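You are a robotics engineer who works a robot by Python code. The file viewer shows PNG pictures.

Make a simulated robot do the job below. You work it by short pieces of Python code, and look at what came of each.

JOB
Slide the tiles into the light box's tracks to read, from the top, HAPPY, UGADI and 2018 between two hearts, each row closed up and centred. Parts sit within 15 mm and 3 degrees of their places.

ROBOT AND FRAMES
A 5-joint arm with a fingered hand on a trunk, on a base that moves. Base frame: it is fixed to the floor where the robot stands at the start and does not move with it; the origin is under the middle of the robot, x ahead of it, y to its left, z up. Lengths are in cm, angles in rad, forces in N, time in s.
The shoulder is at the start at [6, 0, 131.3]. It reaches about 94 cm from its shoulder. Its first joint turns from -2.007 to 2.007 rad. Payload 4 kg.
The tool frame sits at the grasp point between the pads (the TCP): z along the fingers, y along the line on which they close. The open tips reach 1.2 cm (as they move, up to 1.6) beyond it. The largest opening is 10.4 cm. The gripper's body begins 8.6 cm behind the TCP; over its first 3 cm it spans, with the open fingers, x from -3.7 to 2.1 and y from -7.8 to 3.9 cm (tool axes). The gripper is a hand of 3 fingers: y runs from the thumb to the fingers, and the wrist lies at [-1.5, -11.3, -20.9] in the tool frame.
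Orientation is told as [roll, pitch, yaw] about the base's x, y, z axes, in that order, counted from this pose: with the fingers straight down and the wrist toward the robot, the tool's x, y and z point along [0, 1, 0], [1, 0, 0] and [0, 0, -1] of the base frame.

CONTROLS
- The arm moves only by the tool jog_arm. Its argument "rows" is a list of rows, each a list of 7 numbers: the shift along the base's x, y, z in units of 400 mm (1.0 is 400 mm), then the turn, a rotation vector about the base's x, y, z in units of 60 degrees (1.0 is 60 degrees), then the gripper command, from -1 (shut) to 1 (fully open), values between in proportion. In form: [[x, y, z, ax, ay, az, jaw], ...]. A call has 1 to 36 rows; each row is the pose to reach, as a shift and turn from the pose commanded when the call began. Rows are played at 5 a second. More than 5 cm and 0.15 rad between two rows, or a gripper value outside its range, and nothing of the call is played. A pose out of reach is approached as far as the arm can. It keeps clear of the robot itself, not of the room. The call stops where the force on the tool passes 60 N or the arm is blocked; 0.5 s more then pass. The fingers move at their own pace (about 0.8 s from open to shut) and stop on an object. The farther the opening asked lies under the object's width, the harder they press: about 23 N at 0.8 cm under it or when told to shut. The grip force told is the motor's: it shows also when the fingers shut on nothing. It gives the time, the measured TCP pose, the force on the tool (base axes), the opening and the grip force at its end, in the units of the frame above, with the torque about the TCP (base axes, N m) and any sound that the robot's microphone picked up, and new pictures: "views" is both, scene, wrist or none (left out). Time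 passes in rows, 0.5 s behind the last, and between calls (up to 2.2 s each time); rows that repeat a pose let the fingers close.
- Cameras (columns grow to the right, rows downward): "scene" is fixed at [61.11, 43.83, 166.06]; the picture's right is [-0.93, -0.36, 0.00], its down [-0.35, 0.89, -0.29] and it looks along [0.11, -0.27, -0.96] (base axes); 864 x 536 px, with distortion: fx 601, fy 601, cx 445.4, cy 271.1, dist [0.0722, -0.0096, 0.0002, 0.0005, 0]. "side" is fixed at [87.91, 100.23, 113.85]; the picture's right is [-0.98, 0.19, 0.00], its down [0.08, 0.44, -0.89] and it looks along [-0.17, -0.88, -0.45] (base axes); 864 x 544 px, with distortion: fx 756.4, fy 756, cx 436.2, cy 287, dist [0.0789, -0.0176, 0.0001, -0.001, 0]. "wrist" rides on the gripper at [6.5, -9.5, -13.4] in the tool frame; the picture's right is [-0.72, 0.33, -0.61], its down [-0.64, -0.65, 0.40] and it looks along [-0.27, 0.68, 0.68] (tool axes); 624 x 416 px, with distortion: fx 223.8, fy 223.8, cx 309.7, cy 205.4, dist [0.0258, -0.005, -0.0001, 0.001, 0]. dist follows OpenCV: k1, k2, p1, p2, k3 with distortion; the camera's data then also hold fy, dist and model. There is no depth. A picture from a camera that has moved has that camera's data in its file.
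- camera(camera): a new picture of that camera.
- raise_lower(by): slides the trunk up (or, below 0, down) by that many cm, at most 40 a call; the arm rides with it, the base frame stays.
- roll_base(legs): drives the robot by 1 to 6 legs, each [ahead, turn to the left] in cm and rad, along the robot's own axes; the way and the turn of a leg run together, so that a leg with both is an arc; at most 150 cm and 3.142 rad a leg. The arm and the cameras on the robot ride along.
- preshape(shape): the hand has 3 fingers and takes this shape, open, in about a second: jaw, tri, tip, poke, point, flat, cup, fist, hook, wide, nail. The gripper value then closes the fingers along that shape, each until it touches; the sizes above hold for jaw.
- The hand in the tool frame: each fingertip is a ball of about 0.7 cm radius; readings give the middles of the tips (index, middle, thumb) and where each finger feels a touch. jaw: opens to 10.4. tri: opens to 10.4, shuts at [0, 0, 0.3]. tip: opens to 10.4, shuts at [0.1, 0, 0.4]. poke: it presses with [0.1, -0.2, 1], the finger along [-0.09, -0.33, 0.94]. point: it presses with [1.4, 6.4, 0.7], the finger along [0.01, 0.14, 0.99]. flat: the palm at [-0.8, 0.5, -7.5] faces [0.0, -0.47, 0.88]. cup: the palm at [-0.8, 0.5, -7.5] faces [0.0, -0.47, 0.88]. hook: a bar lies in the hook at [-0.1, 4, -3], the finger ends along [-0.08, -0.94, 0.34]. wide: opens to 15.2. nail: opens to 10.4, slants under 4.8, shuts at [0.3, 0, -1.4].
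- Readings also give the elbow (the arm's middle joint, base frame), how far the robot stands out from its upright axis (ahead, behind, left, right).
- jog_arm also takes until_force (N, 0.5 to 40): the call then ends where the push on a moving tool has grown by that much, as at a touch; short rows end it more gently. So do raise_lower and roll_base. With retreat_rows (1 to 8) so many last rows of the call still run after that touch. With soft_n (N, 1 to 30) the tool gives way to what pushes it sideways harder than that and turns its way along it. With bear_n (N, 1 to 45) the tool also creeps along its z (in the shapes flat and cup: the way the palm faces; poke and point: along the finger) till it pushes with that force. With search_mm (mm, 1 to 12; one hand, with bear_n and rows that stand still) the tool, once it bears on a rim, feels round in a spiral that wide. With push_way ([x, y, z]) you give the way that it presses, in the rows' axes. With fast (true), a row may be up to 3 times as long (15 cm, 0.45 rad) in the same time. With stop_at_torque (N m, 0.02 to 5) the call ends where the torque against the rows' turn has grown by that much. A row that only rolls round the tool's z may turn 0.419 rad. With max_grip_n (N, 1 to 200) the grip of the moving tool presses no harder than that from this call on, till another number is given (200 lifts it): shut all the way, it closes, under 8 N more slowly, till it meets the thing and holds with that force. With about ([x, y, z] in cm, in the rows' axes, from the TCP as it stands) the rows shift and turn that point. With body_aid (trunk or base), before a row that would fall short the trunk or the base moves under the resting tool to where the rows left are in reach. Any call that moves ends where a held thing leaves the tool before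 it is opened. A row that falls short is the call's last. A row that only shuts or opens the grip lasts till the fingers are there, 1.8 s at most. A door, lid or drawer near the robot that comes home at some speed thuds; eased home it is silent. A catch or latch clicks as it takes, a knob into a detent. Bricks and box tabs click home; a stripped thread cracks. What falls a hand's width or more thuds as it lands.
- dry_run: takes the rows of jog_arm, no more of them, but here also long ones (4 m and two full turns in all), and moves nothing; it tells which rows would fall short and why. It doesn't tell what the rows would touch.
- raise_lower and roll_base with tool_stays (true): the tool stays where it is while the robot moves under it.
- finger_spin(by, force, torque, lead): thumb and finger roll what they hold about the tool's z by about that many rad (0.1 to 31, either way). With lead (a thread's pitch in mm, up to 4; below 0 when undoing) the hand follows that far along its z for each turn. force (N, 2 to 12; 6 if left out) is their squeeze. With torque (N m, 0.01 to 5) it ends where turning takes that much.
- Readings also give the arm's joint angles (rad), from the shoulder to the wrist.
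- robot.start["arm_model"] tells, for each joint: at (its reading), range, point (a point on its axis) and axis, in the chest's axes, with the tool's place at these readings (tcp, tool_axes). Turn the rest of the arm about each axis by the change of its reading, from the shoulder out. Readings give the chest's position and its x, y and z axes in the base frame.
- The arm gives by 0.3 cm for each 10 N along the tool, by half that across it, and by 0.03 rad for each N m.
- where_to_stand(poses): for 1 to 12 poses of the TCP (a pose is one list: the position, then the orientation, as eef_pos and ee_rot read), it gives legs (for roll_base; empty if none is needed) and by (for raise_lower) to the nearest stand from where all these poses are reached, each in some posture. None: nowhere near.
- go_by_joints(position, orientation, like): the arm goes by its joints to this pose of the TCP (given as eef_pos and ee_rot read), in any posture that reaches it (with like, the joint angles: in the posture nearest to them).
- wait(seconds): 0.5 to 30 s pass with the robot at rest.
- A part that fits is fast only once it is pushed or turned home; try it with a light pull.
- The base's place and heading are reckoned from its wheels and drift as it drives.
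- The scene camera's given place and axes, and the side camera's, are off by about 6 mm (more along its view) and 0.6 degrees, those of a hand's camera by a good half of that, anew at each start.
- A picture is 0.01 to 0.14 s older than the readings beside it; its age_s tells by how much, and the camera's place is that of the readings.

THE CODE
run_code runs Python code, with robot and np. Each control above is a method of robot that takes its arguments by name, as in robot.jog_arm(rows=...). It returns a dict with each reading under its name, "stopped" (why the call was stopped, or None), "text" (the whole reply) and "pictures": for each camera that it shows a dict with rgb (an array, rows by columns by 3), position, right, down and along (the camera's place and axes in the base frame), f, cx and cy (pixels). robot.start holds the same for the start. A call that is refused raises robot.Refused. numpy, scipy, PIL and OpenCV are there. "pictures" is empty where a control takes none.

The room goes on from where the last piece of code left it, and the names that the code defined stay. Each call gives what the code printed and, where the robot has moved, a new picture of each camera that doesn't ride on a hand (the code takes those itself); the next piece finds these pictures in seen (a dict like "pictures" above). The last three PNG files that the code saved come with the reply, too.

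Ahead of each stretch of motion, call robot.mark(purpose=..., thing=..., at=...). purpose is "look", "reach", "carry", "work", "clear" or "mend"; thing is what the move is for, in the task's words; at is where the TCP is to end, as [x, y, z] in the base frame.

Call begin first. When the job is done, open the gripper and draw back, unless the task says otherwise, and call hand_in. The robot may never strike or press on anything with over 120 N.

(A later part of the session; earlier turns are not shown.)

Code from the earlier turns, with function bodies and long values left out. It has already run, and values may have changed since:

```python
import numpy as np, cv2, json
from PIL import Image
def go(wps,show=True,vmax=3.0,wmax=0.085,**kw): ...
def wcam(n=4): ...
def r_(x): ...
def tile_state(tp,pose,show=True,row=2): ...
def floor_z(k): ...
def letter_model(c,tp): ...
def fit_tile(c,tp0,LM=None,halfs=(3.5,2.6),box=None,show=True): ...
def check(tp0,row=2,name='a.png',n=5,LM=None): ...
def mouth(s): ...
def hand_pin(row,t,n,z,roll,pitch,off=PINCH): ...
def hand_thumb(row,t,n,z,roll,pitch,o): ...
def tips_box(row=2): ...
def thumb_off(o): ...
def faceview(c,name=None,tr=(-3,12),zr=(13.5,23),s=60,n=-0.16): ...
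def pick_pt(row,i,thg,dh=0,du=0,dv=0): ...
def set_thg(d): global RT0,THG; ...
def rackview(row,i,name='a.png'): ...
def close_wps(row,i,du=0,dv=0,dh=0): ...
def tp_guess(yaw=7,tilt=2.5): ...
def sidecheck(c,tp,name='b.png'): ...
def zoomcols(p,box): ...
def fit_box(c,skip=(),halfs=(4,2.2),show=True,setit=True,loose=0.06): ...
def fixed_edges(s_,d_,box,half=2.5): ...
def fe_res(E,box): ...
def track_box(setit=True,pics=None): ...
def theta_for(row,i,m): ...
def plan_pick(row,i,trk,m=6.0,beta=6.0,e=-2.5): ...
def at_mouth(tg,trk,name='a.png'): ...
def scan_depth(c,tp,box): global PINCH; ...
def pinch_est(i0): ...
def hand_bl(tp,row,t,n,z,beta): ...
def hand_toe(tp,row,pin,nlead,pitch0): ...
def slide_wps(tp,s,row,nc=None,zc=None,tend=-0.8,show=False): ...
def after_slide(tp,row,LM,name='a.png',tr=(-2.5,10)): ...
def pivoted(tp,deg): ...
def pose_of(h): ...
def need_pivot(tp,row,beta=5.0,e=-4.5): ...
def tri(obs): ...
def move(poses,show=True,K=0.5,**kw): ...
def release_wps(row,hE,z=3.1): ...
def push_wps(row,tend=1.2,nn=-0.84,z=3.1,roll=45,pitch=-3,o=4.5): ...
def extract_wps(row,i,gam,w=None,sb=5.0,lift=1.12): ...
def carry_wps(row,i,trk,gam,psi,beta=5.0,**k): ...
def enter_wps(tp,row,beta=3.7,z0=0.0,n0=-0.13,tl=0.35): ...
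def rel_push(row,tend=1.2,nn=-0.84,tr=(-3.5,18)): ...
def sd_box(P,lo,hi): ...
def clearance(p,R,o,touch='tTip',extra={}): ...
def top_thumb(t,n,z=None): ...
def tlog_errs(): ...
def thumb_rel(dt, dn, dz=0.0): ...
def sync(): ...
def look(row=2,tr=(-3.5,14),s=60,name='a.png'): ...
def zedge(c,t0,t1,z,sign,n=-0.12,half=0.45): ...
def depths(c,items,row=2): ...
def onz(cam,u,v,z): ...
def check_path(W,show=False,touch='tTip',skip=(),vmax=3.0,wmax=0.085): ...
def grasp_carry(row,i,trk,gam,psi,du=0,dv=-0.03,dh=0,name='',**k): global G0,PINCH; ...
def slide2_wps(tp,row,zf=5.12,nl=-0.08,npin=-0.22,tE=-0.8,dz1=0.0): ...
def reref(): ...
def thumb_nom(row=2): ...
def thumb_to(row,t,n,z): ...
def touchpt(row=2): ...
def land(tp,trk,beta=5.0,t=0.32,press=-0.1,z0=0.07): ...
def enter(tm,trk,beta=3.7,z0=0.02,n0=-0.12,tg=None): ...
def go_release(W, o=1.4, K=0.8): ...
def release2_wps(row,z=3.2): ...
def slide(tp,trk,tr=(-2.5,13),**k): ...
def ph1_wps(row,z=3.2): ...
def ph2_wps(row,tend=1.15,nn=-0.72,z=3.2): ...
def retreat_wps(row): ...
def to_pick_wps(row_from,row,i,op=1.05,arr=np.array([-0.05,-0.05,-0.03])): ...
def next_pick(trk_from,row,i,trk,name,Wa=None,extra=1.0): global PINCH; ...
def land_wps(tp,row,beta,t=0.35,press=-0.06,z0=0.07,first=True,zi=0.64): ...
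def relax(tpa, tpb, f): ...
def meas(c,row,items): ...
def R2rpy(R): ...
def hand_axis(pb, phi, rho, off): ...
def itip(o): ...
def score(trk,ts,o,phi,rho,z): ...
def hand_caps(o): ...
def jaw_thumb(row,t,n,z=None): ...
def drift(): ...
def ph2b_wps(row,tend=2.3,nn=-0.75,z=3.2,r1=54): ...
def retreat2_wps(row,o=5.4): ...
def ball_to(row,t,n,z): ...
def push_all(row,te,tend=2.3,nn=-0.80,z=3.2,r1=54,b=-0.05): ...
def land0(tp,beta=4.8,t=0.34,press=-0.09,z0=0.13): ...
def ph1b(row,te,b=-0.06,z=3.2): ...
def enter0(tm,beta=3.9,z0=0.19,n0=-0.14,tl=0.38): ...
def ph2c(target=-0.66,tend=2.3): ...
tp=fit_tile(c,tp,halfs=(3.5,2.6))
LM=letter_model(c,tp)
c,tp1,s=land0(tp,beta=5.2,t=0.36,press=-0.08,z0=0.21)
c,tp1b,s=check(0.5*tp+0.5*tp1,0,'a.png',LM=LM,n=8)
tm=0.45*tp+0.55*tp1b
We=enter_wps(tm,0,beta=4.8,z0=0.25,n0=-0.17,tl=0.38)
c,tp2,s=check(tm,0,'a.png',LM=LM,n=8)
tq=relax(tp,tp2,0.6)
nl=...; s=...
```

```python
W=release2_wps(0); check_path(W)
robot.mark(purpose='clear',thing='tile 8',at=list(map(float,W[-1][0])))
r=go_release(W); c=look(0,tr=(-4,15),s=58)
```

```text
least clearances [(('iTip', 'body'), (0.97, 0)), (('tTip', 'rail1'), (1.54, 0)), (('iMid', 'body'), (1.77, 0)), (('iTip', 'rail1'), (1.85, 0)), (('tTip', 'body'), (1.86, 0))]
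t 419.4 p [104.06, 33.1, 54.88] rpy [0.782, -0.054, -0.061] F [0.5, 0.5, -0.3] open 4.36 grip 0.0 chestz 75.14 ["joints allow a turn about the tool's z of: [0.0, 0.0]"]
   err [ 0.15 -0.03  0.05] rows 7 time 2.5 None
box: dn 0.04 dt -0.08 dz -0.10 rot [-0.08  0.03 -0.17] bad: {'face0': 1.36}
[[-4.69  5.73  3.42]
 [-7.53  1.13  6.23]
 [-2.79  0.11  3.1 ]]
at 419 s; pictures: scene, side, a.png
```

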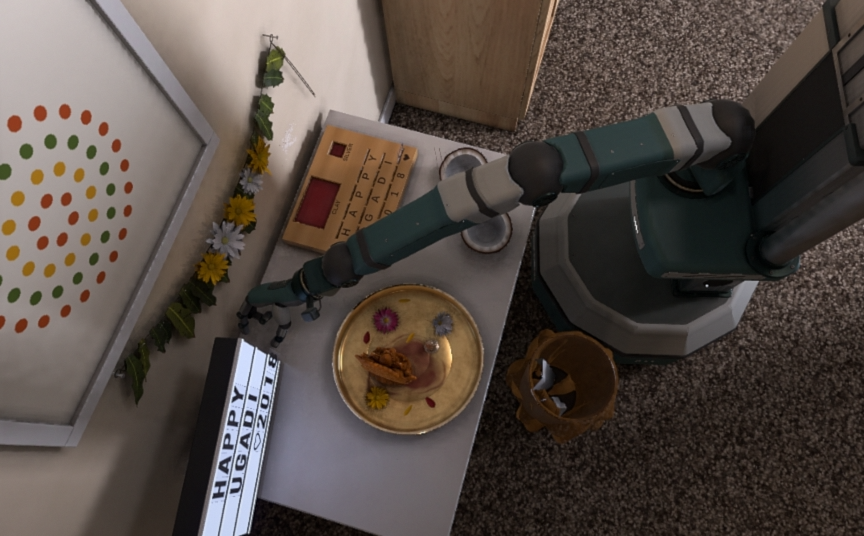

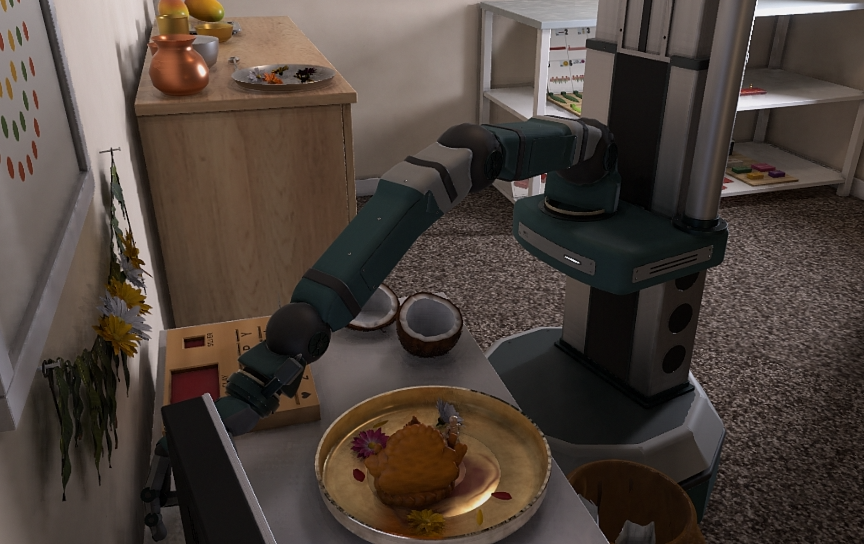

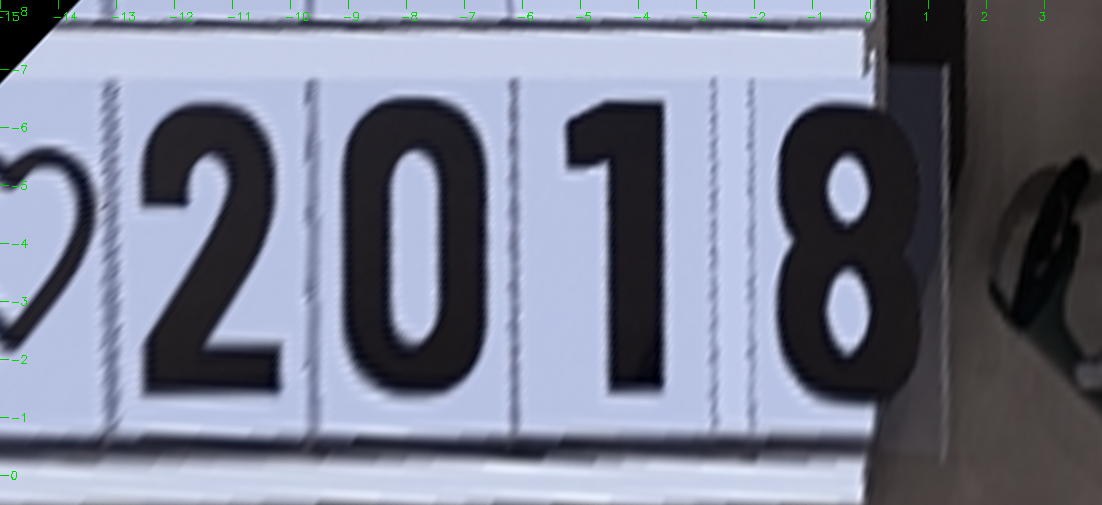

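```python
W=ph1b(0,-1.3,b=-0.03)
robot.mark(purpose='work',thing='tile 8',at=list(map(float,hand_thumb(0,2.3,-0.8,3.2,54,-3,4.5)[0])))
r=go(W,until_force=5,K=0.8); c=look(0,tr=(-4,16),s=55); print(touchpt(0),thumb_nom(0))
```

```text
t 420.8 p [103.2, 34.97, 54.85] rpy [0.785, -0.049, -0.041] F [-0.5, 0.5, -0.4] open 4.36 grip 0.1 chestz 75.14 ["joints allow a turn about the tool's z of: [0.0, 0.0]"]
   err [-0.03  0.16 -0.05] [-0.06  0.13  0.05] tips [[-0.02, 2.9, 0.4], [-0.87, -0.37, -4.67], [-0.04, -3.04, 0.38]] stopped None
box: dn 0.10 dt 0.06 dz -0.06 rot [-0.02  0.05 -0.05] bad: {}
[[-2.79  5.28  3.31]
 [-5.72  0.75  6.12]
 [-1.   -0.37  3.  ]]
None [-0.99 -0.41  3.11]
at 421 s; pictures: scene, side, a.png
```

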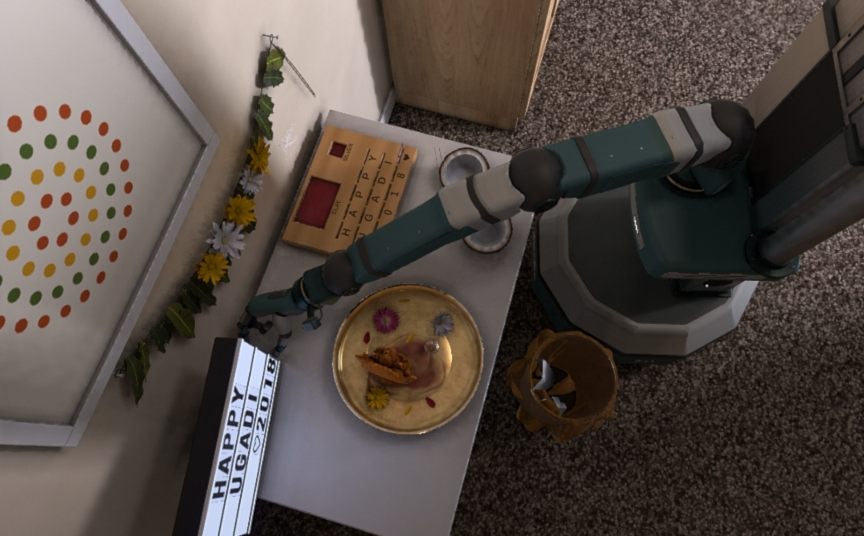

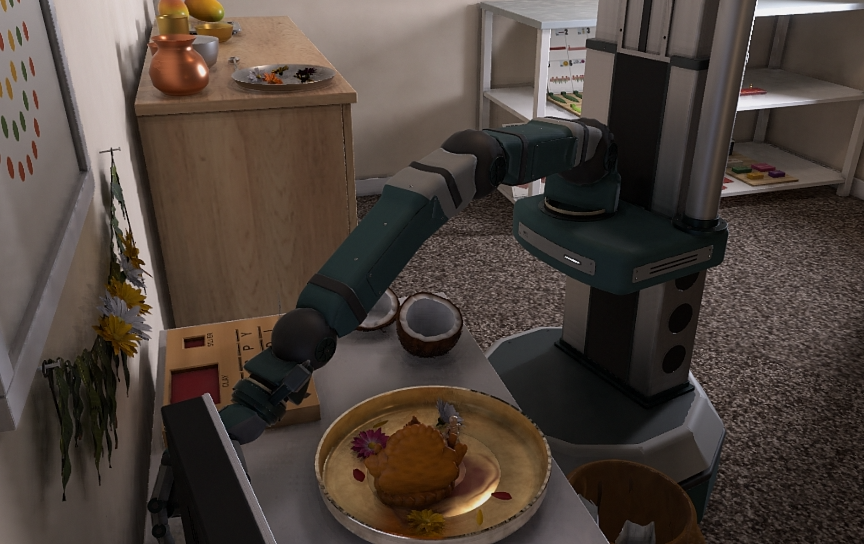

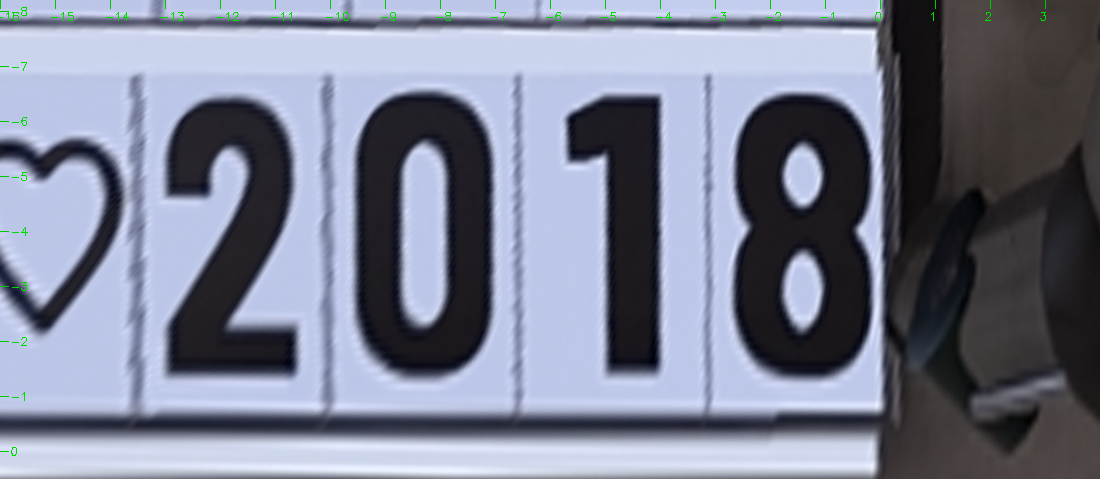

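```python
W=ph2c(); check_path(W)
r=go(W,until_force=5,K=0.8); c=look(0,tr=(-2,22),s=50); print(touchpt(0),thumb_nom(0))
```

```text
nn -0.7631351318324368
least clearances [(('iTip', 'body'), (0.43, 4)), (('tTip', 'body'), (0.85, 5)), (('wrist', 'idol'), (0.91, 5)), (('iMid', 'body'), (0.94, 5)), (('mTip', 'body'), (1.25, 5))]
t 422.7 p [101.94, 37.83, 55.01] rpy [0.942, -0.058, -0.073] F [0.2, 0.6, 0.1] open 4.51 grip 0.0 chestz 75.14 ['touch: [-, -, [0.2, -2.49, 0.74]]', "joints allow a turn about the tool's z of: [0.0, 0.0]"]
   err [-0.02 -0.08  0.18] [-0.1  -0.31  0.16] tips [[-0.02, 2.9, 0.4], [-0.87, -0.37, -4.67], [0.01, -3.09, 0.25]] stopped None
box: dn 0.17 dt -0.06 dz -0.03 rot [-0.03  0.04 -0.1 ] bad: {'back': -0.51}
[[ 0.38  4.76  3.48]
 [-2.8   0.01  5.58]
 [ 2.3  -0.91  3.25]]
[array([ 2.58, -0.17,  3.15])] [ 2.35 -0.88  3.23]
at 423 s; pictures: scene, side, a.png
```

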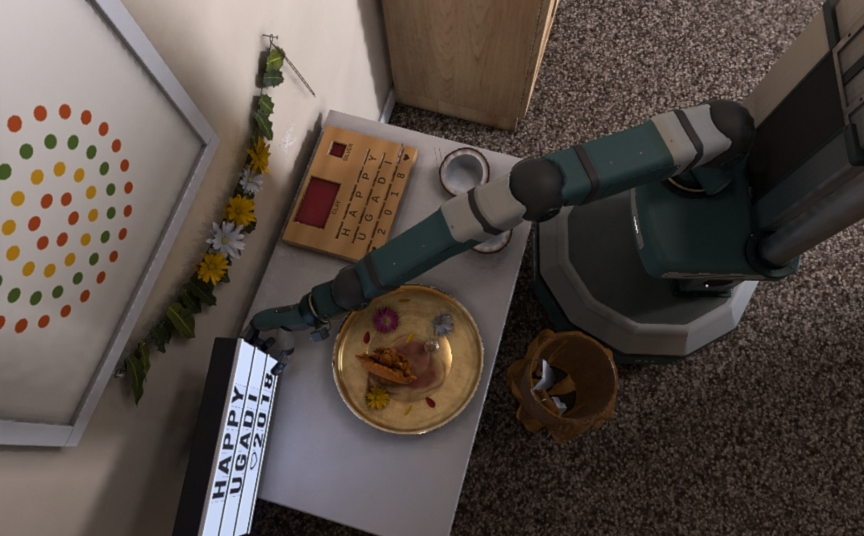

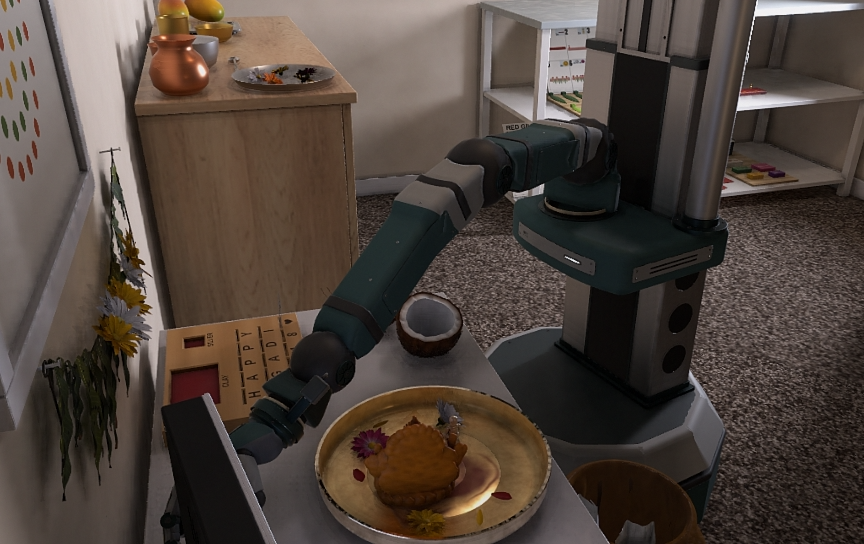

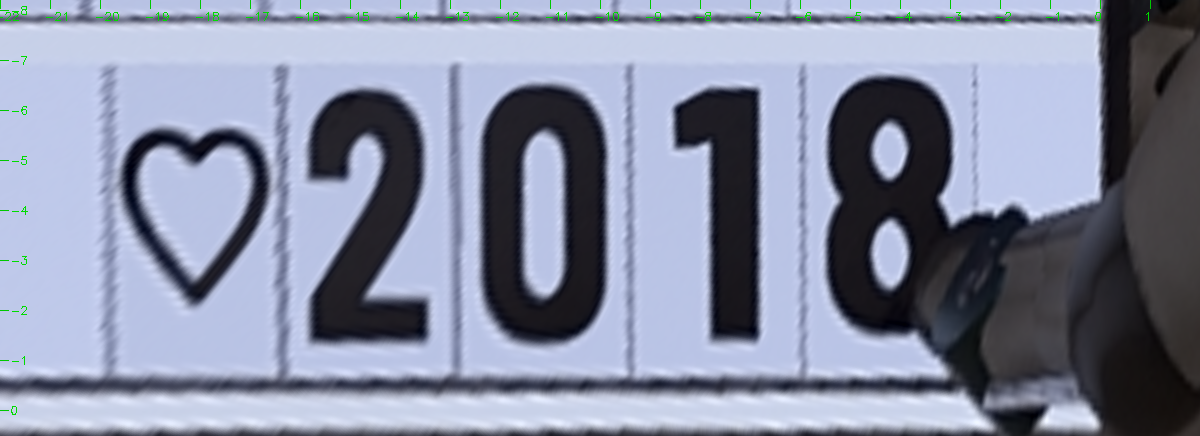

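```python
sync(); print(drift()); Wa=retreat2_wps(0,o=5.3)
gam,psi=next_pick(0,2,5,0,'second heart tile',Wa=Wa,extra=2.5)
```

```text
(np.float64(-0.0), [-0.05328125, 0.05328125])
theta 7.8 gamma 19.5
least clearances [(('iTip', 'rack'), (-1.34, 26)), (('iMid', 'rack'), (-1.31, 26)), (('mMid', 'rack'), (0.71, 26)), (('iTip', 'body'), (0.73, 0)), (('mProx', 'rack'), (0.75, 26))]
t 428.6 p [93.77, -12.56, 57.25] rpy [0.14, 0.0, -0.034] F [0.3, 0.7, 0.6] open 1.16 grip 0.1 chestz 75.14 ["joints allow a turn about the tool's z of: [0.0, 0.0]"]
   err [ 0.05  0.12 -0.13] [ 0.2  -0.01 -0.13] tips [[0.12, 1.4, 0.45], [-0.87, -0.37, -4.67], [0.04, -1.35, 0.34]] stopped None
pinch in rack [11.68  1.42  3.45] slot ('v', 10.774999999999999, 1.31) misalign 6.1
box moved: n 1.504 t 1.794 yaw 2.94 {}
at 429 s; pictures: scene, side, a.png
```

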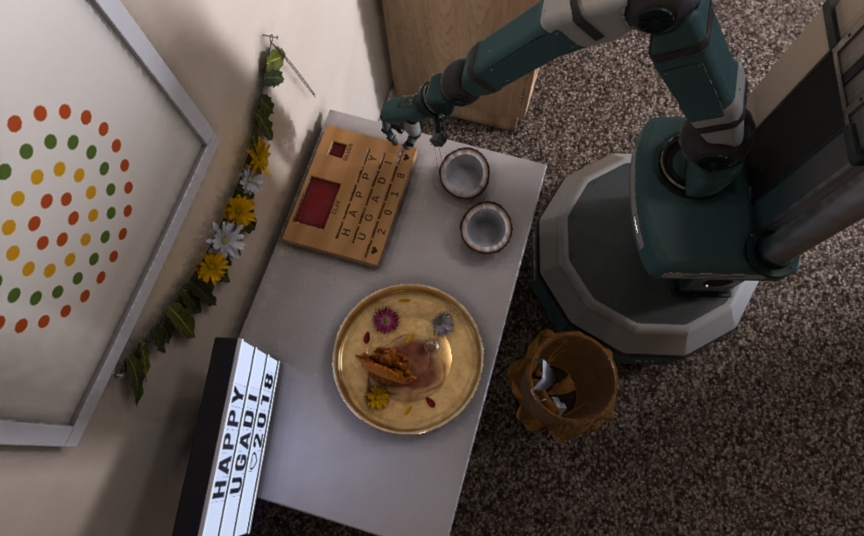

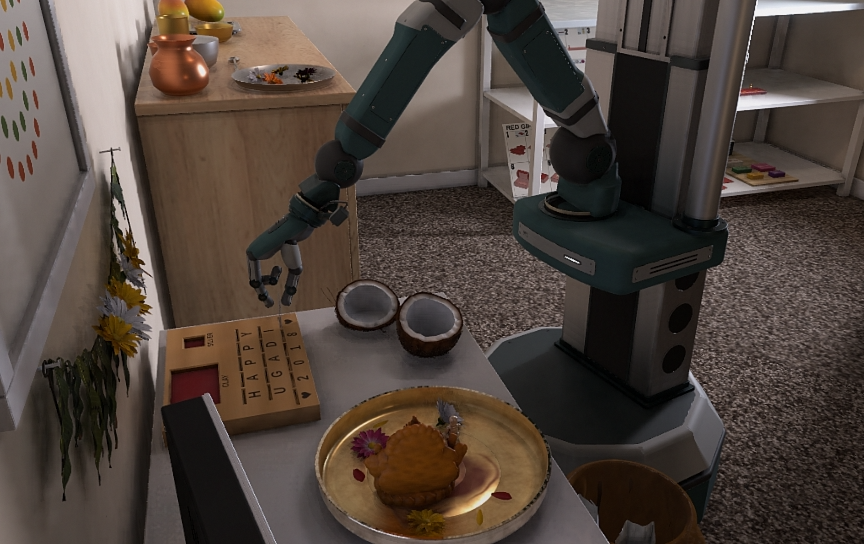

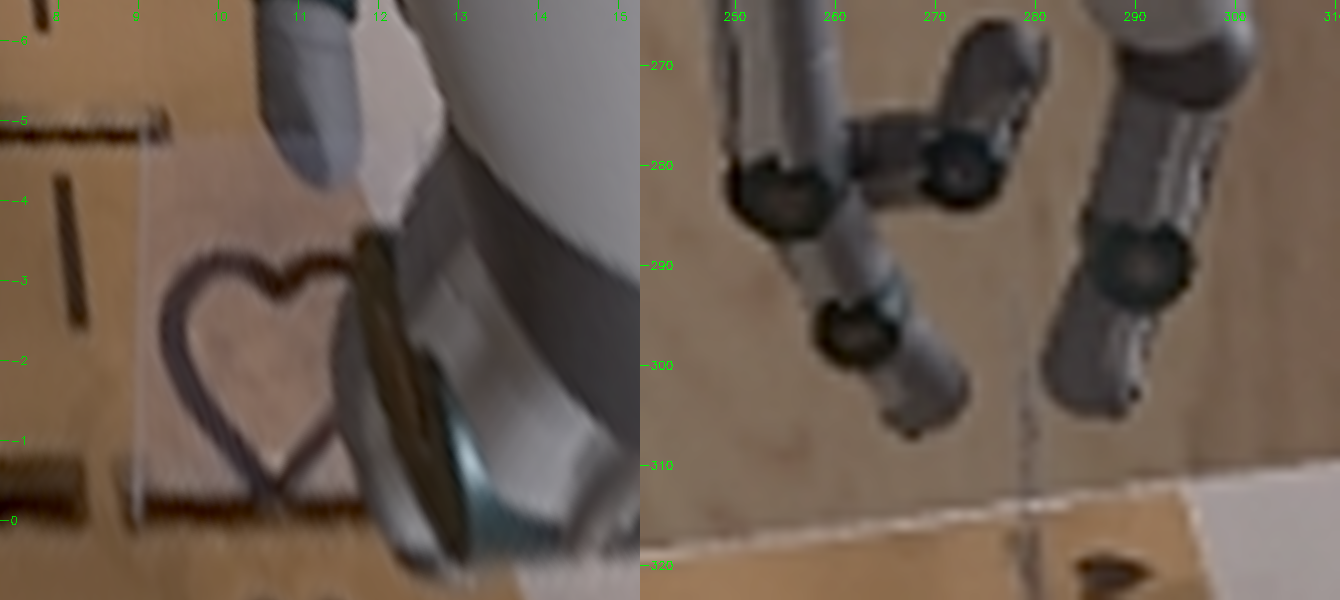

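```python
gam-=0.5
c,tp,tg=grasp_carry(2,5,0,gam,psi,du=0.03,dv=-0.03,dh=0.05,name='second heart tile',sb=5.8)
c=wcam(12); fit_box(c); tp=fit_tile(c,tp,halfs=(3.5,2.6)); s=tile_state(tp,c['pose'],row=0); LM=letter_model(c,tp)
```

```text
t 430.1 p [93.71, -12.82, 57.32] rpy [0.138, -0.001, -0.036] F [-0.6, -0.1, -0.3] open 0.0 grip 2.7 chestz 75.14 ['mean force: [0.0, 0.07, -0.01]', 'touch: [[0.07, -0.09, 0.32], -, [-0.06, -0.15, 0.31]]', "joints allow a turn about the tool's z of: [0.0, 0.0]"]
   err [ 0.07 -0.05 -0.04] [ 0.07 -0.02 -0.15] tips [[0.23, 0.42, 0.46], [-0.89, -0.36, -5.26], [0.05, -0.82, 0.33]] stopped None
pinch in rack [11.93  1.34  3.56] slot ('v', 10.774999999999999, 1.31) misalign 6.3
PINCH [ 0.07 -0.13  0.35]
extract: w 2.79 sideways -2.16
least clearances [(('iTip', 'rack'), (-0.95, 0)), (('iMid', 'rack'), (-0.93, 0)), (('tTip', 'rack'), (0.95, 4)), (('mMid', 'rack'), (1.09, 0)), (('mProx', 'rack'), (1.13, 0))]
t 435.8 p [100.44, 31.68, 57.0] rpy [0.599, -0.005, 0.043] F [0.0, -0.2, -0.7] open 0.0 grip 2.6 chestz 75.14 ['touch: [[0.15, -0.08, 0.4], -, [0.1, -0.2, 0.43]]', "joints allow a turn about the tool's z of: [0.0, 0.0]"]
   err [-0.05 -0.06  0.17] [-0.09 -0.11  0.1 ] tips [[0.14, 0.37, 0.44], [-0.89, -0.33, -5.27], [0.0, -0.79, 0.43]] stopped None
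PINCH [ 0.1  -0.14  0.38]
box: dn 0.14 dt 0.04 dz -0.09 rot [-0.02  0.01 -0.12] bad: {}
tile: in-plane -19.0 tilt -0.2 yaw 7.1 | pinch 0.61 from right, 1.66 from top | mad 0.10 out 1 n [9, 5, 8, 8] 0
  BL [-0.88 -0.54  0.86] TL [-1.68 -1.06  7.42] pinch [-4.22 -1.23  5.42] beta 7.0 toe-out -6.2
beta 3.5 toe-out -4.4 [30.03  3.06]
beta 5 toe-out -5.8 [31.54  3.23]
box: dn 0.14 dt 0.04 dz -0.09 rot [-0.02  0.01 -0.12] bad: {}
tile: in-plane -18.9 tilt -0.2 yaw 7.3 | pinch 0.61 from right, 1.67 from top | mad 0.10 out 1 n [9, 5, 8, 8] 0
  BL [-0.88 -0.55  0.87] TL [-1.69 -1.07  7.42] pinch [-4.22 -1.23  5.42] beta 7.0 toe-out -6.1
at 436 s; pictures: scene, side, b.png, a.png
```

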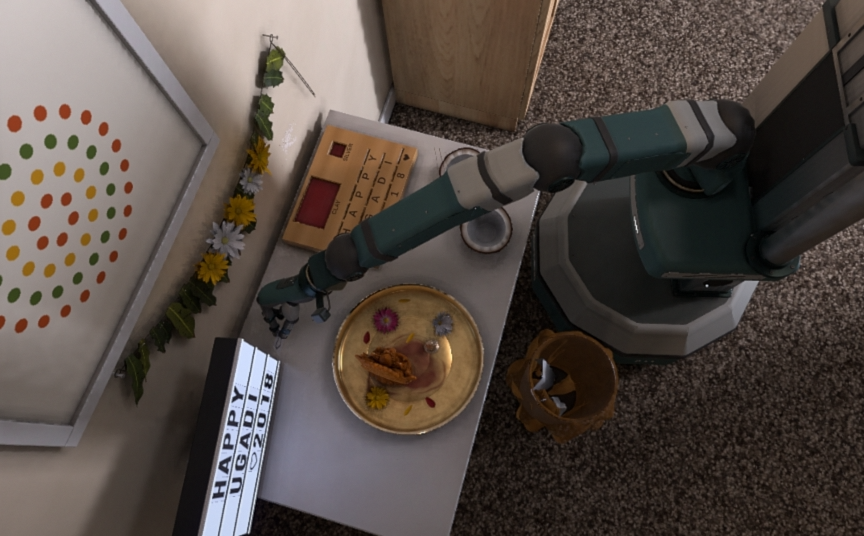

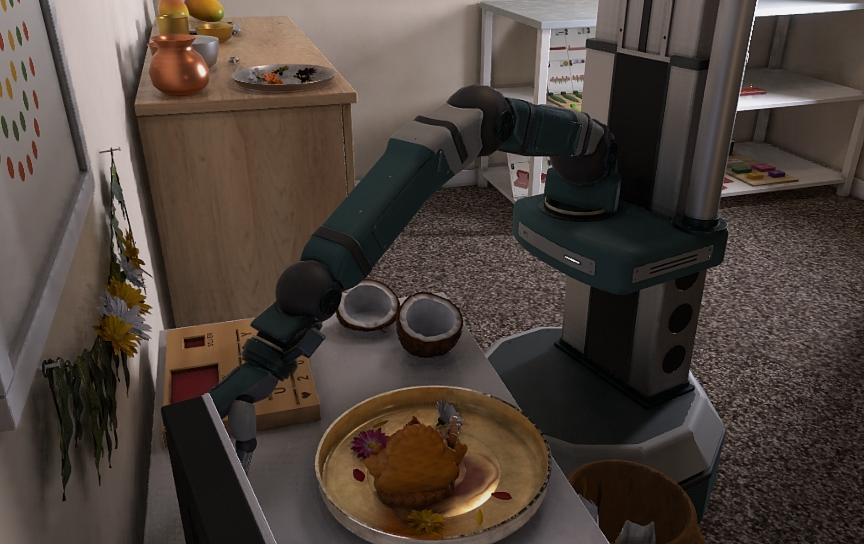

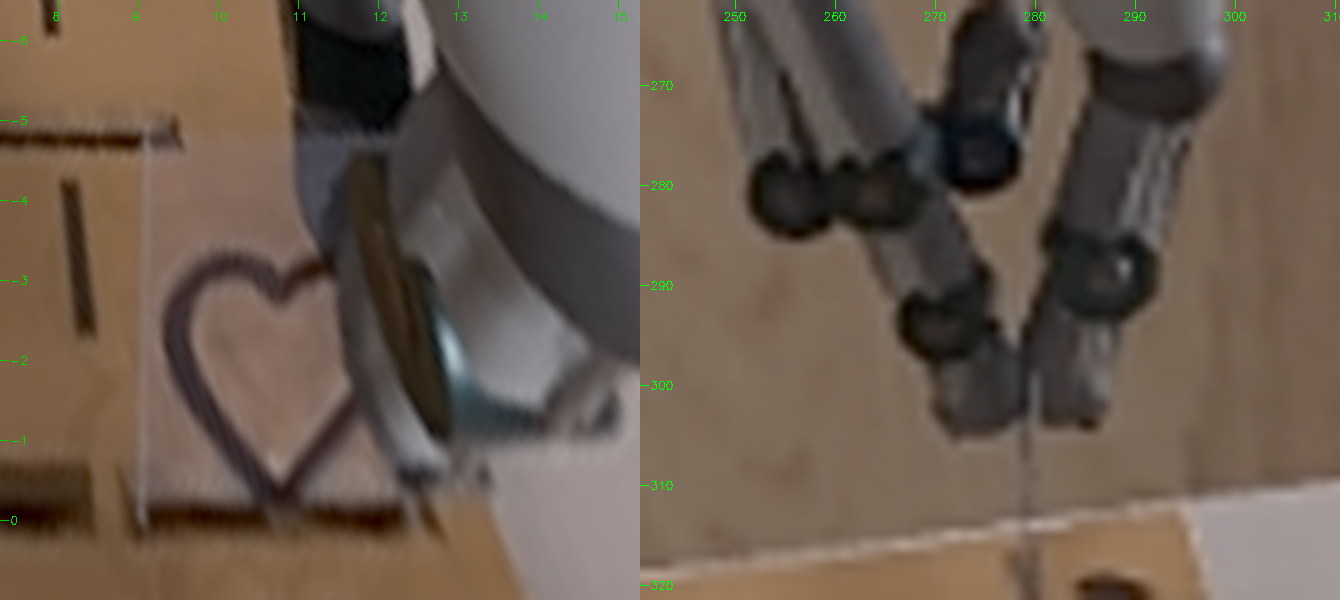

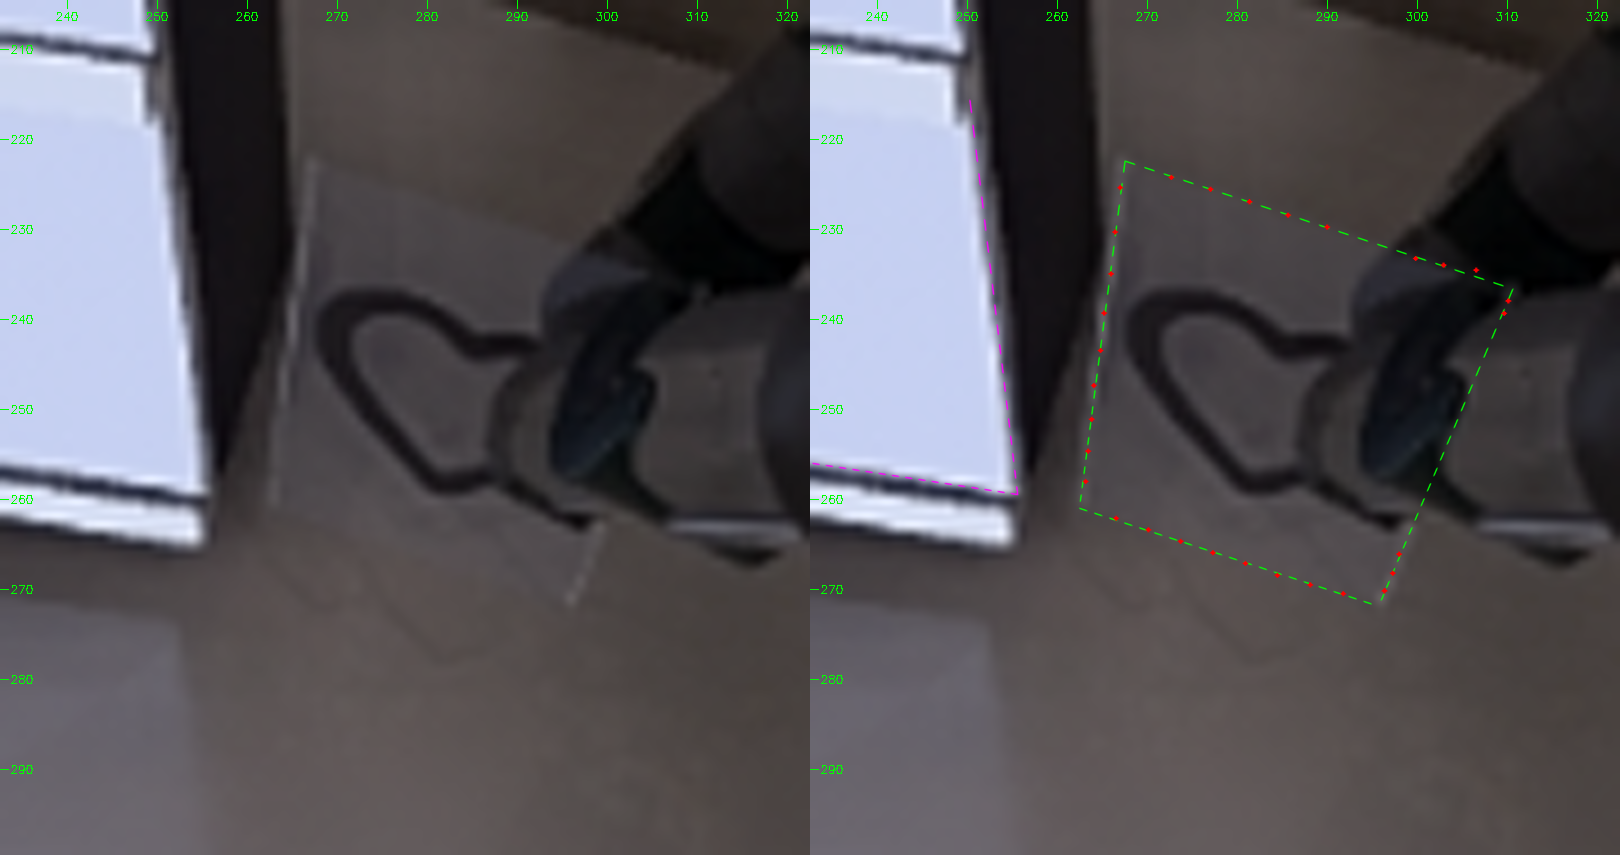

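```python
c,tp1,s=land0(tp,beta=4.7,t=0.33,press=-0.10,z0=0.21)
```

```text
t 437.7 p [101.05, 33.48, 56.46] rpy [0.543, 0.052, 0.063] F [-0.8, -0.9, 2.1] open 0.0 grip 2.6 chestz 75.14 ['touch: [[0.13, -0.04, 0.37], -, [0.06, -0.21, 0.29]]', "joints allow a turn about the tool's z of: [0.0, 0.0]"]
   err [ 0.12  0.17 -0.03] [ 0.01 -0.26  0.14] tips [[0.19, 0.33, 0.46], [-0.89, -0.33, -5.27], [0.0, -0.79, 0.43]] stopped None
box: dn 0.16 dt 0.03 dz -0.13 rot [-0.1   0.01 -0.08] bad: {}
tile: in-plane -17.3 tilt 1.7 yaw 11.6 | pinch 0.62 from right, 1.67 from top | mad 0.05 out 1 n [0, 5, 8, 6] 19
  BL [ 0.64 -0.17  0.34] TL [-0.08 -0.19  6.92] pinch [-2.65 -0.22  4.96] beta 6.3 toe-out -0.6
(array([ 0.  , -0.18,  0.27]), array([ 0.  , -0.19,  6.93]))
at 438 s; pictures: scene, side, a.png
```

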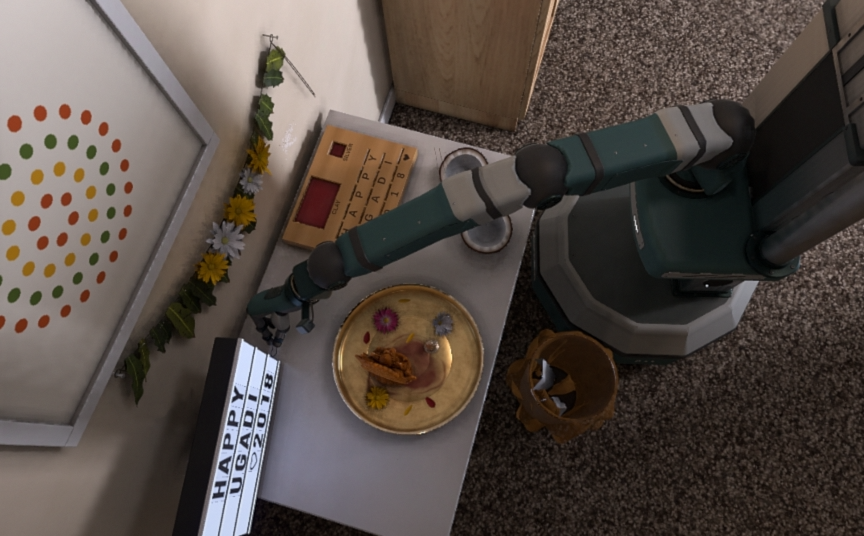

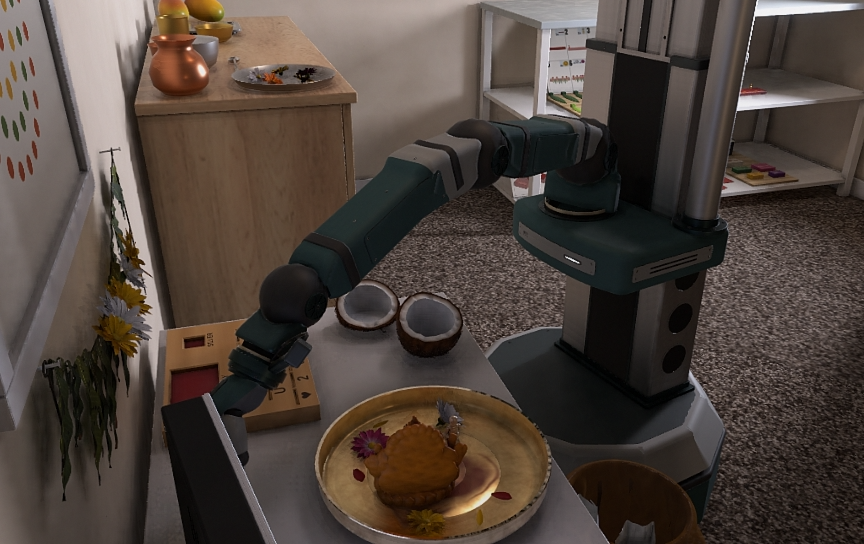

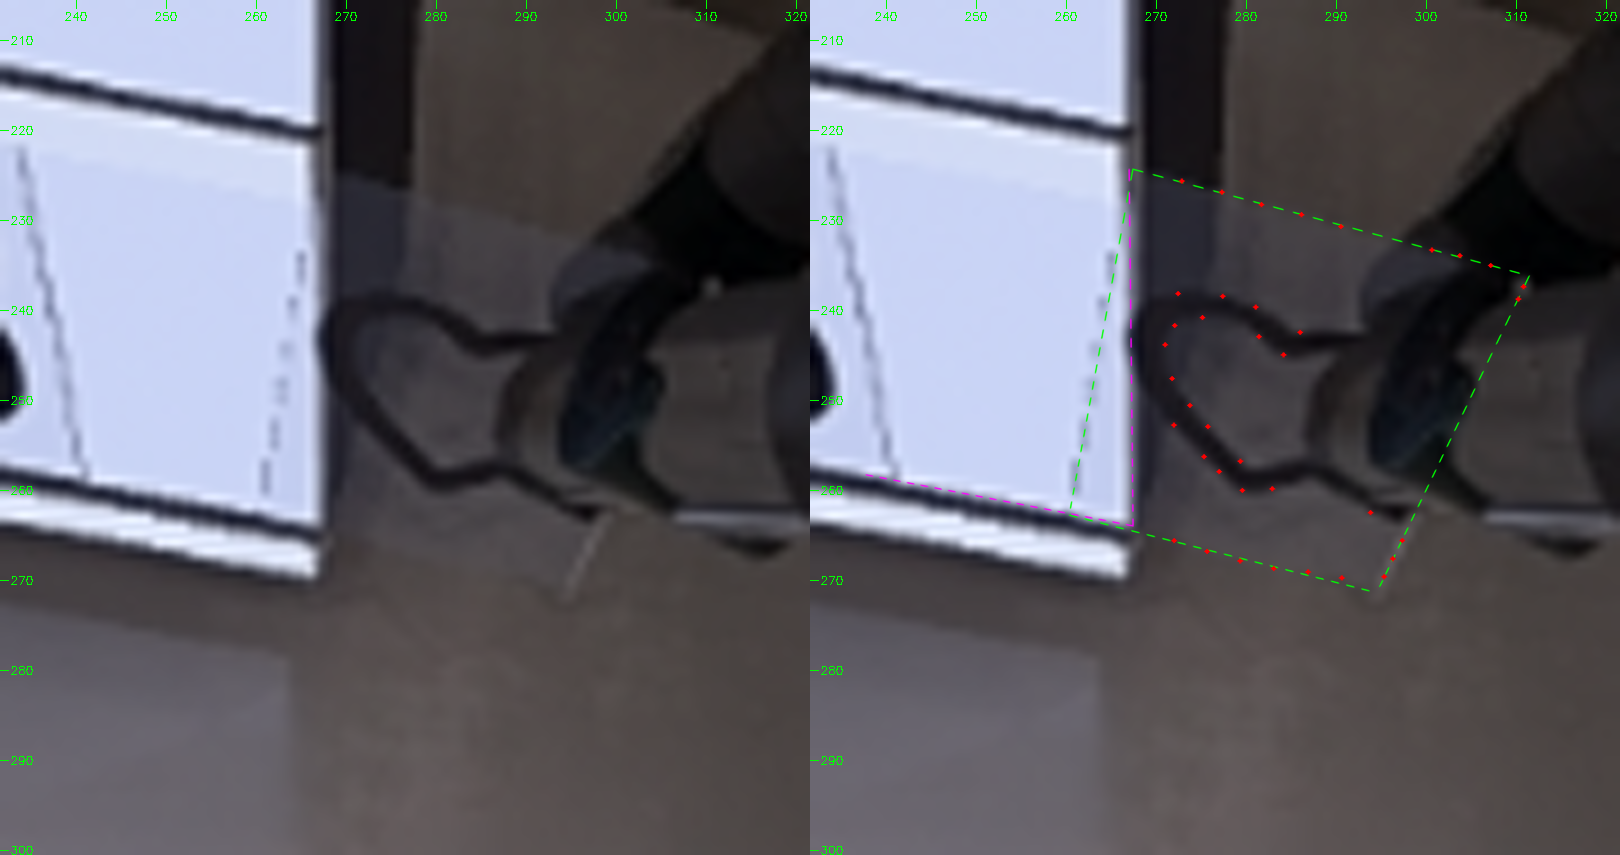

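```python
tm=0.45*tp+0.55*tp1
We=enter_wps(tm,0,beta=4.7,z0=0.3,n0=-0.175,tl=0.38); tile_state(tm,pose_of(We[1]),True,0)
r=go(We[1:],until_force=4,K=0.8)
c,tp2,s=check(tm,0,'a.png',LM=LM,n=8); print(mouth(s)); faceview(c,'b.png',tr=(-4,7),zr=(floor_z(0)-1,floor_z(0)+7.7),s=90,n=-0.12);
```

```text
BL [ 0.92 -0.15  0.38] TL [ 0.38 -0.14  6.97] pinch [-2.24 -0.22  5.09] beta 4.7 toe-out -1.7
t 438.6 p [100.72, 33.67, 56.6] rpy [0.527, 0.056, 0.08] F [0.4, -0.9, 0.7] open 0.0 grip 3.3 chestz 75.14 ['touch: [[0.13, -0.11, 0.41], -, [0.08, -0.17, 0.4]]', "joints allow a turn about the tool's z of: [0.0, 0.0]"]
   err [-0.19 -0.18 -0.09] [-0.09  0.16 -0.03] tips [[0.19, 0.33, 0.46], [-0.89, -0.33, -5.27], [0.0, -0.79, 0.43]] stopped None
box: dn 0.10 dt -0.06 dz -0.11 rot [-0.06  0.03 -0.12] bad: {}
tile: in-plane -15.9 tilt 0.1 yaw 9.4 | pinch 0.61 from right, 1.68 from top | mad 0.07 out 0 n [0, 5, 7, 4] 14
  BL [ 1.07 -0.25  0.41] TL [ 0.29 -0.31  6.98] pinch [-2.27 -0.4   4.98] beta 6.8 toe-out -2.1
(array([ 0.  , -0.29,  0.28]), array([ 0.  , -0.32,  6.95]))
at 439 s; pictures: scene, side, a.png, b.png
```

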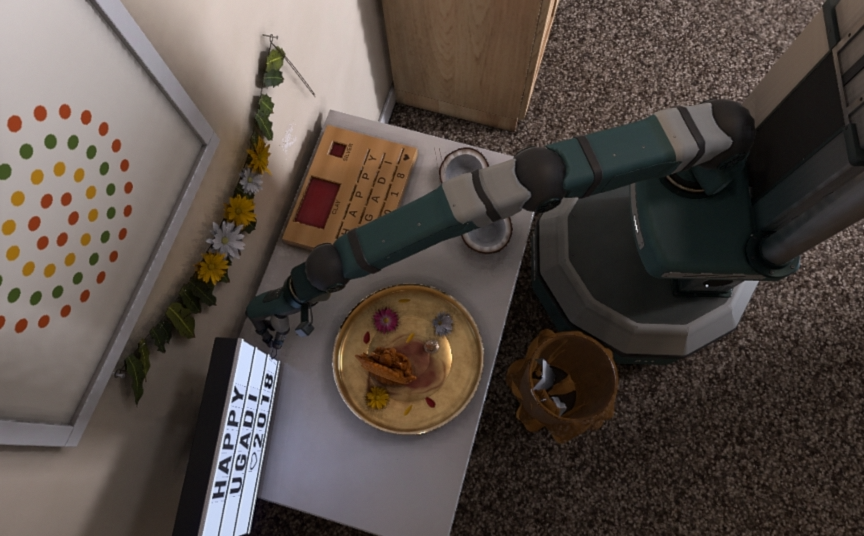

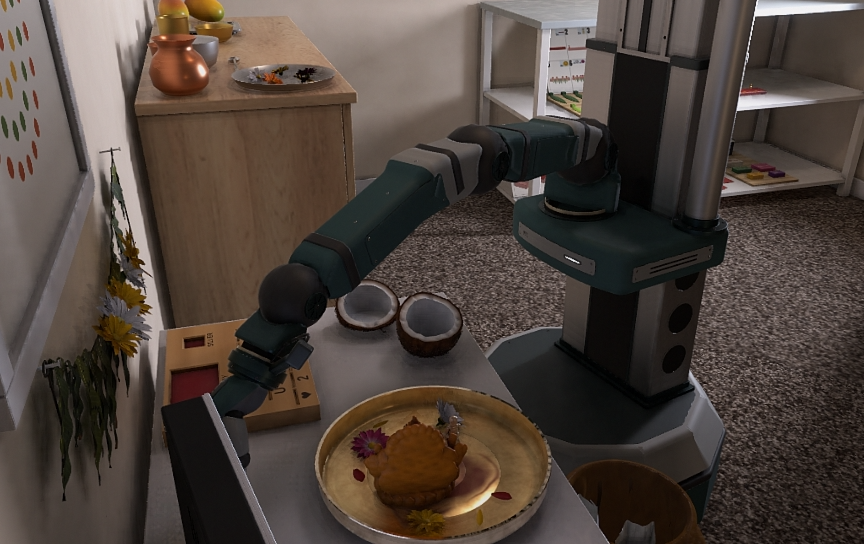

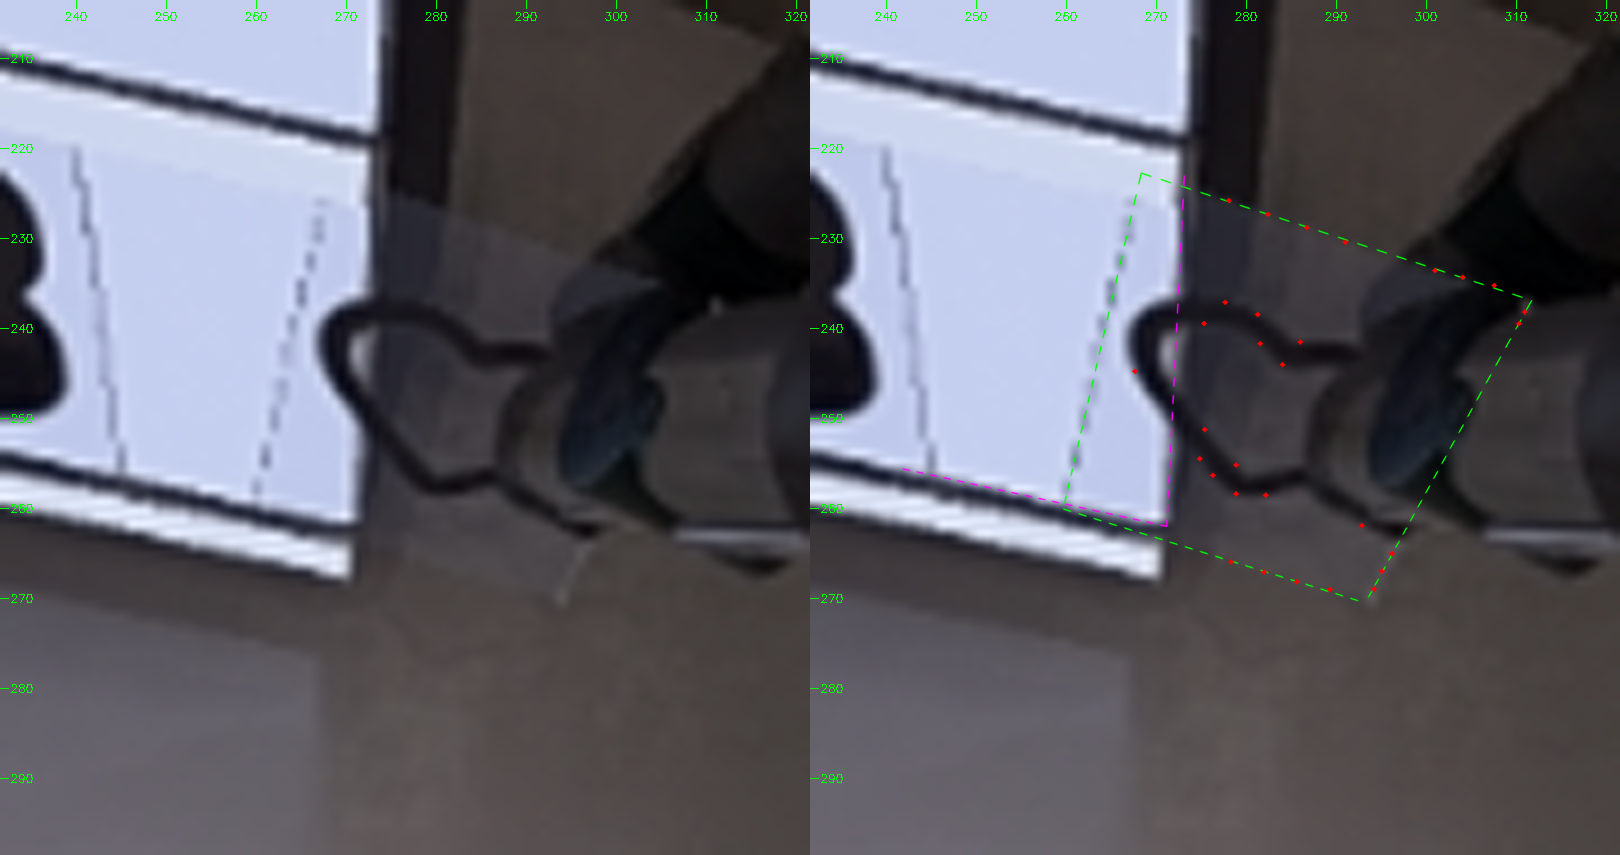

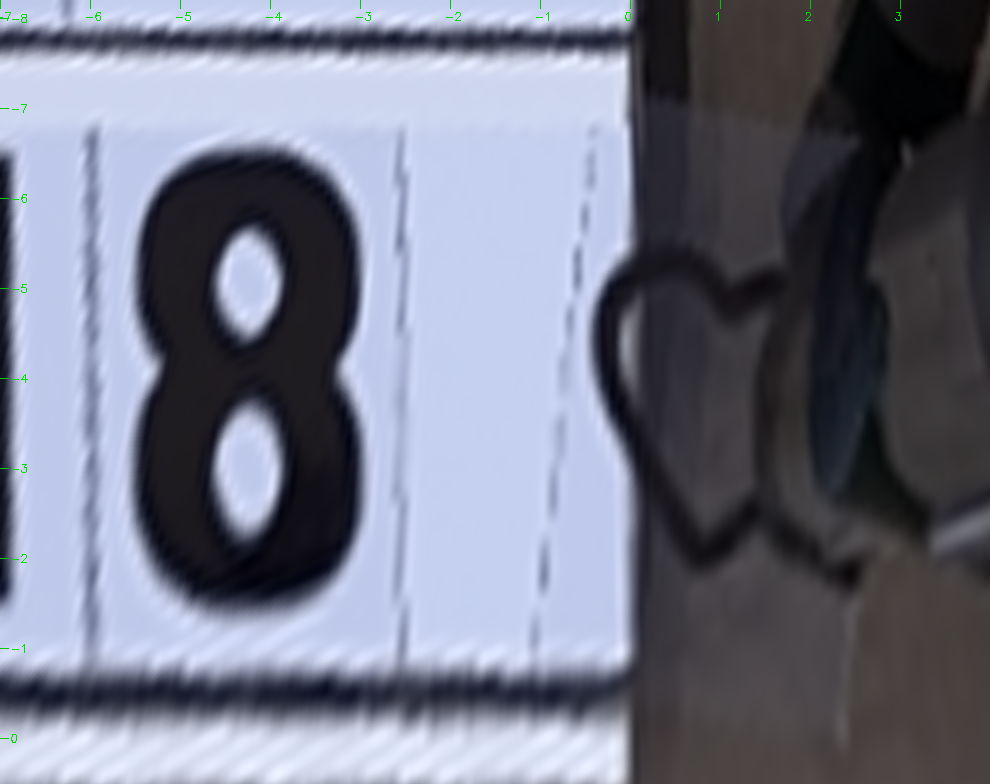

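```python
c=wcam(16); fit_box(c); tp2=fit_tile(c,tp2,LM); s=tile_state(tp2,c['pose'],row=0); print(mouth(s))
g=c['rgb'][210:240,232:284].astype(np.float32).mean(2)
a=np.clip((g-180)/(235-180),0,1)*255; b=np.clip((g-10)/(90-10),0,1)*255
im=np.vstack([cv2.resize(a,None,fx=18,fy=18,interpolation=cv2.INTER_CUBIC),cv2.resize(b,None,fx=18,fy=18,interpolation=cv2.INTER_CUBIC)])
Image.fromarray(np.clip(im,0,255).astype(np.uint8)).save('a.png')
```

```text
box: dn 0.10 dt -0.06 dz -0.11 rot [-0.06  0.03 -0.12] bad: {}
tile: in-plane -15.9 tilt 0.1 yaw 9.4 | pinch 0.61 from right, 1.68 from top | mad 0.07 out 0 n [0, 5, 7, 4] 14
  BL [ 1.07 -0.25  0.41] TL [ 0.29 -0.31  6.98] pinch [-2.27 -0.4   4.98] beta 6.8 toe-out -2.1
(array([ 0.  , -0.29,  0.28]), array([ 0.  , -0.32,  6.95]))
at 439 s; pictures: a.png
```

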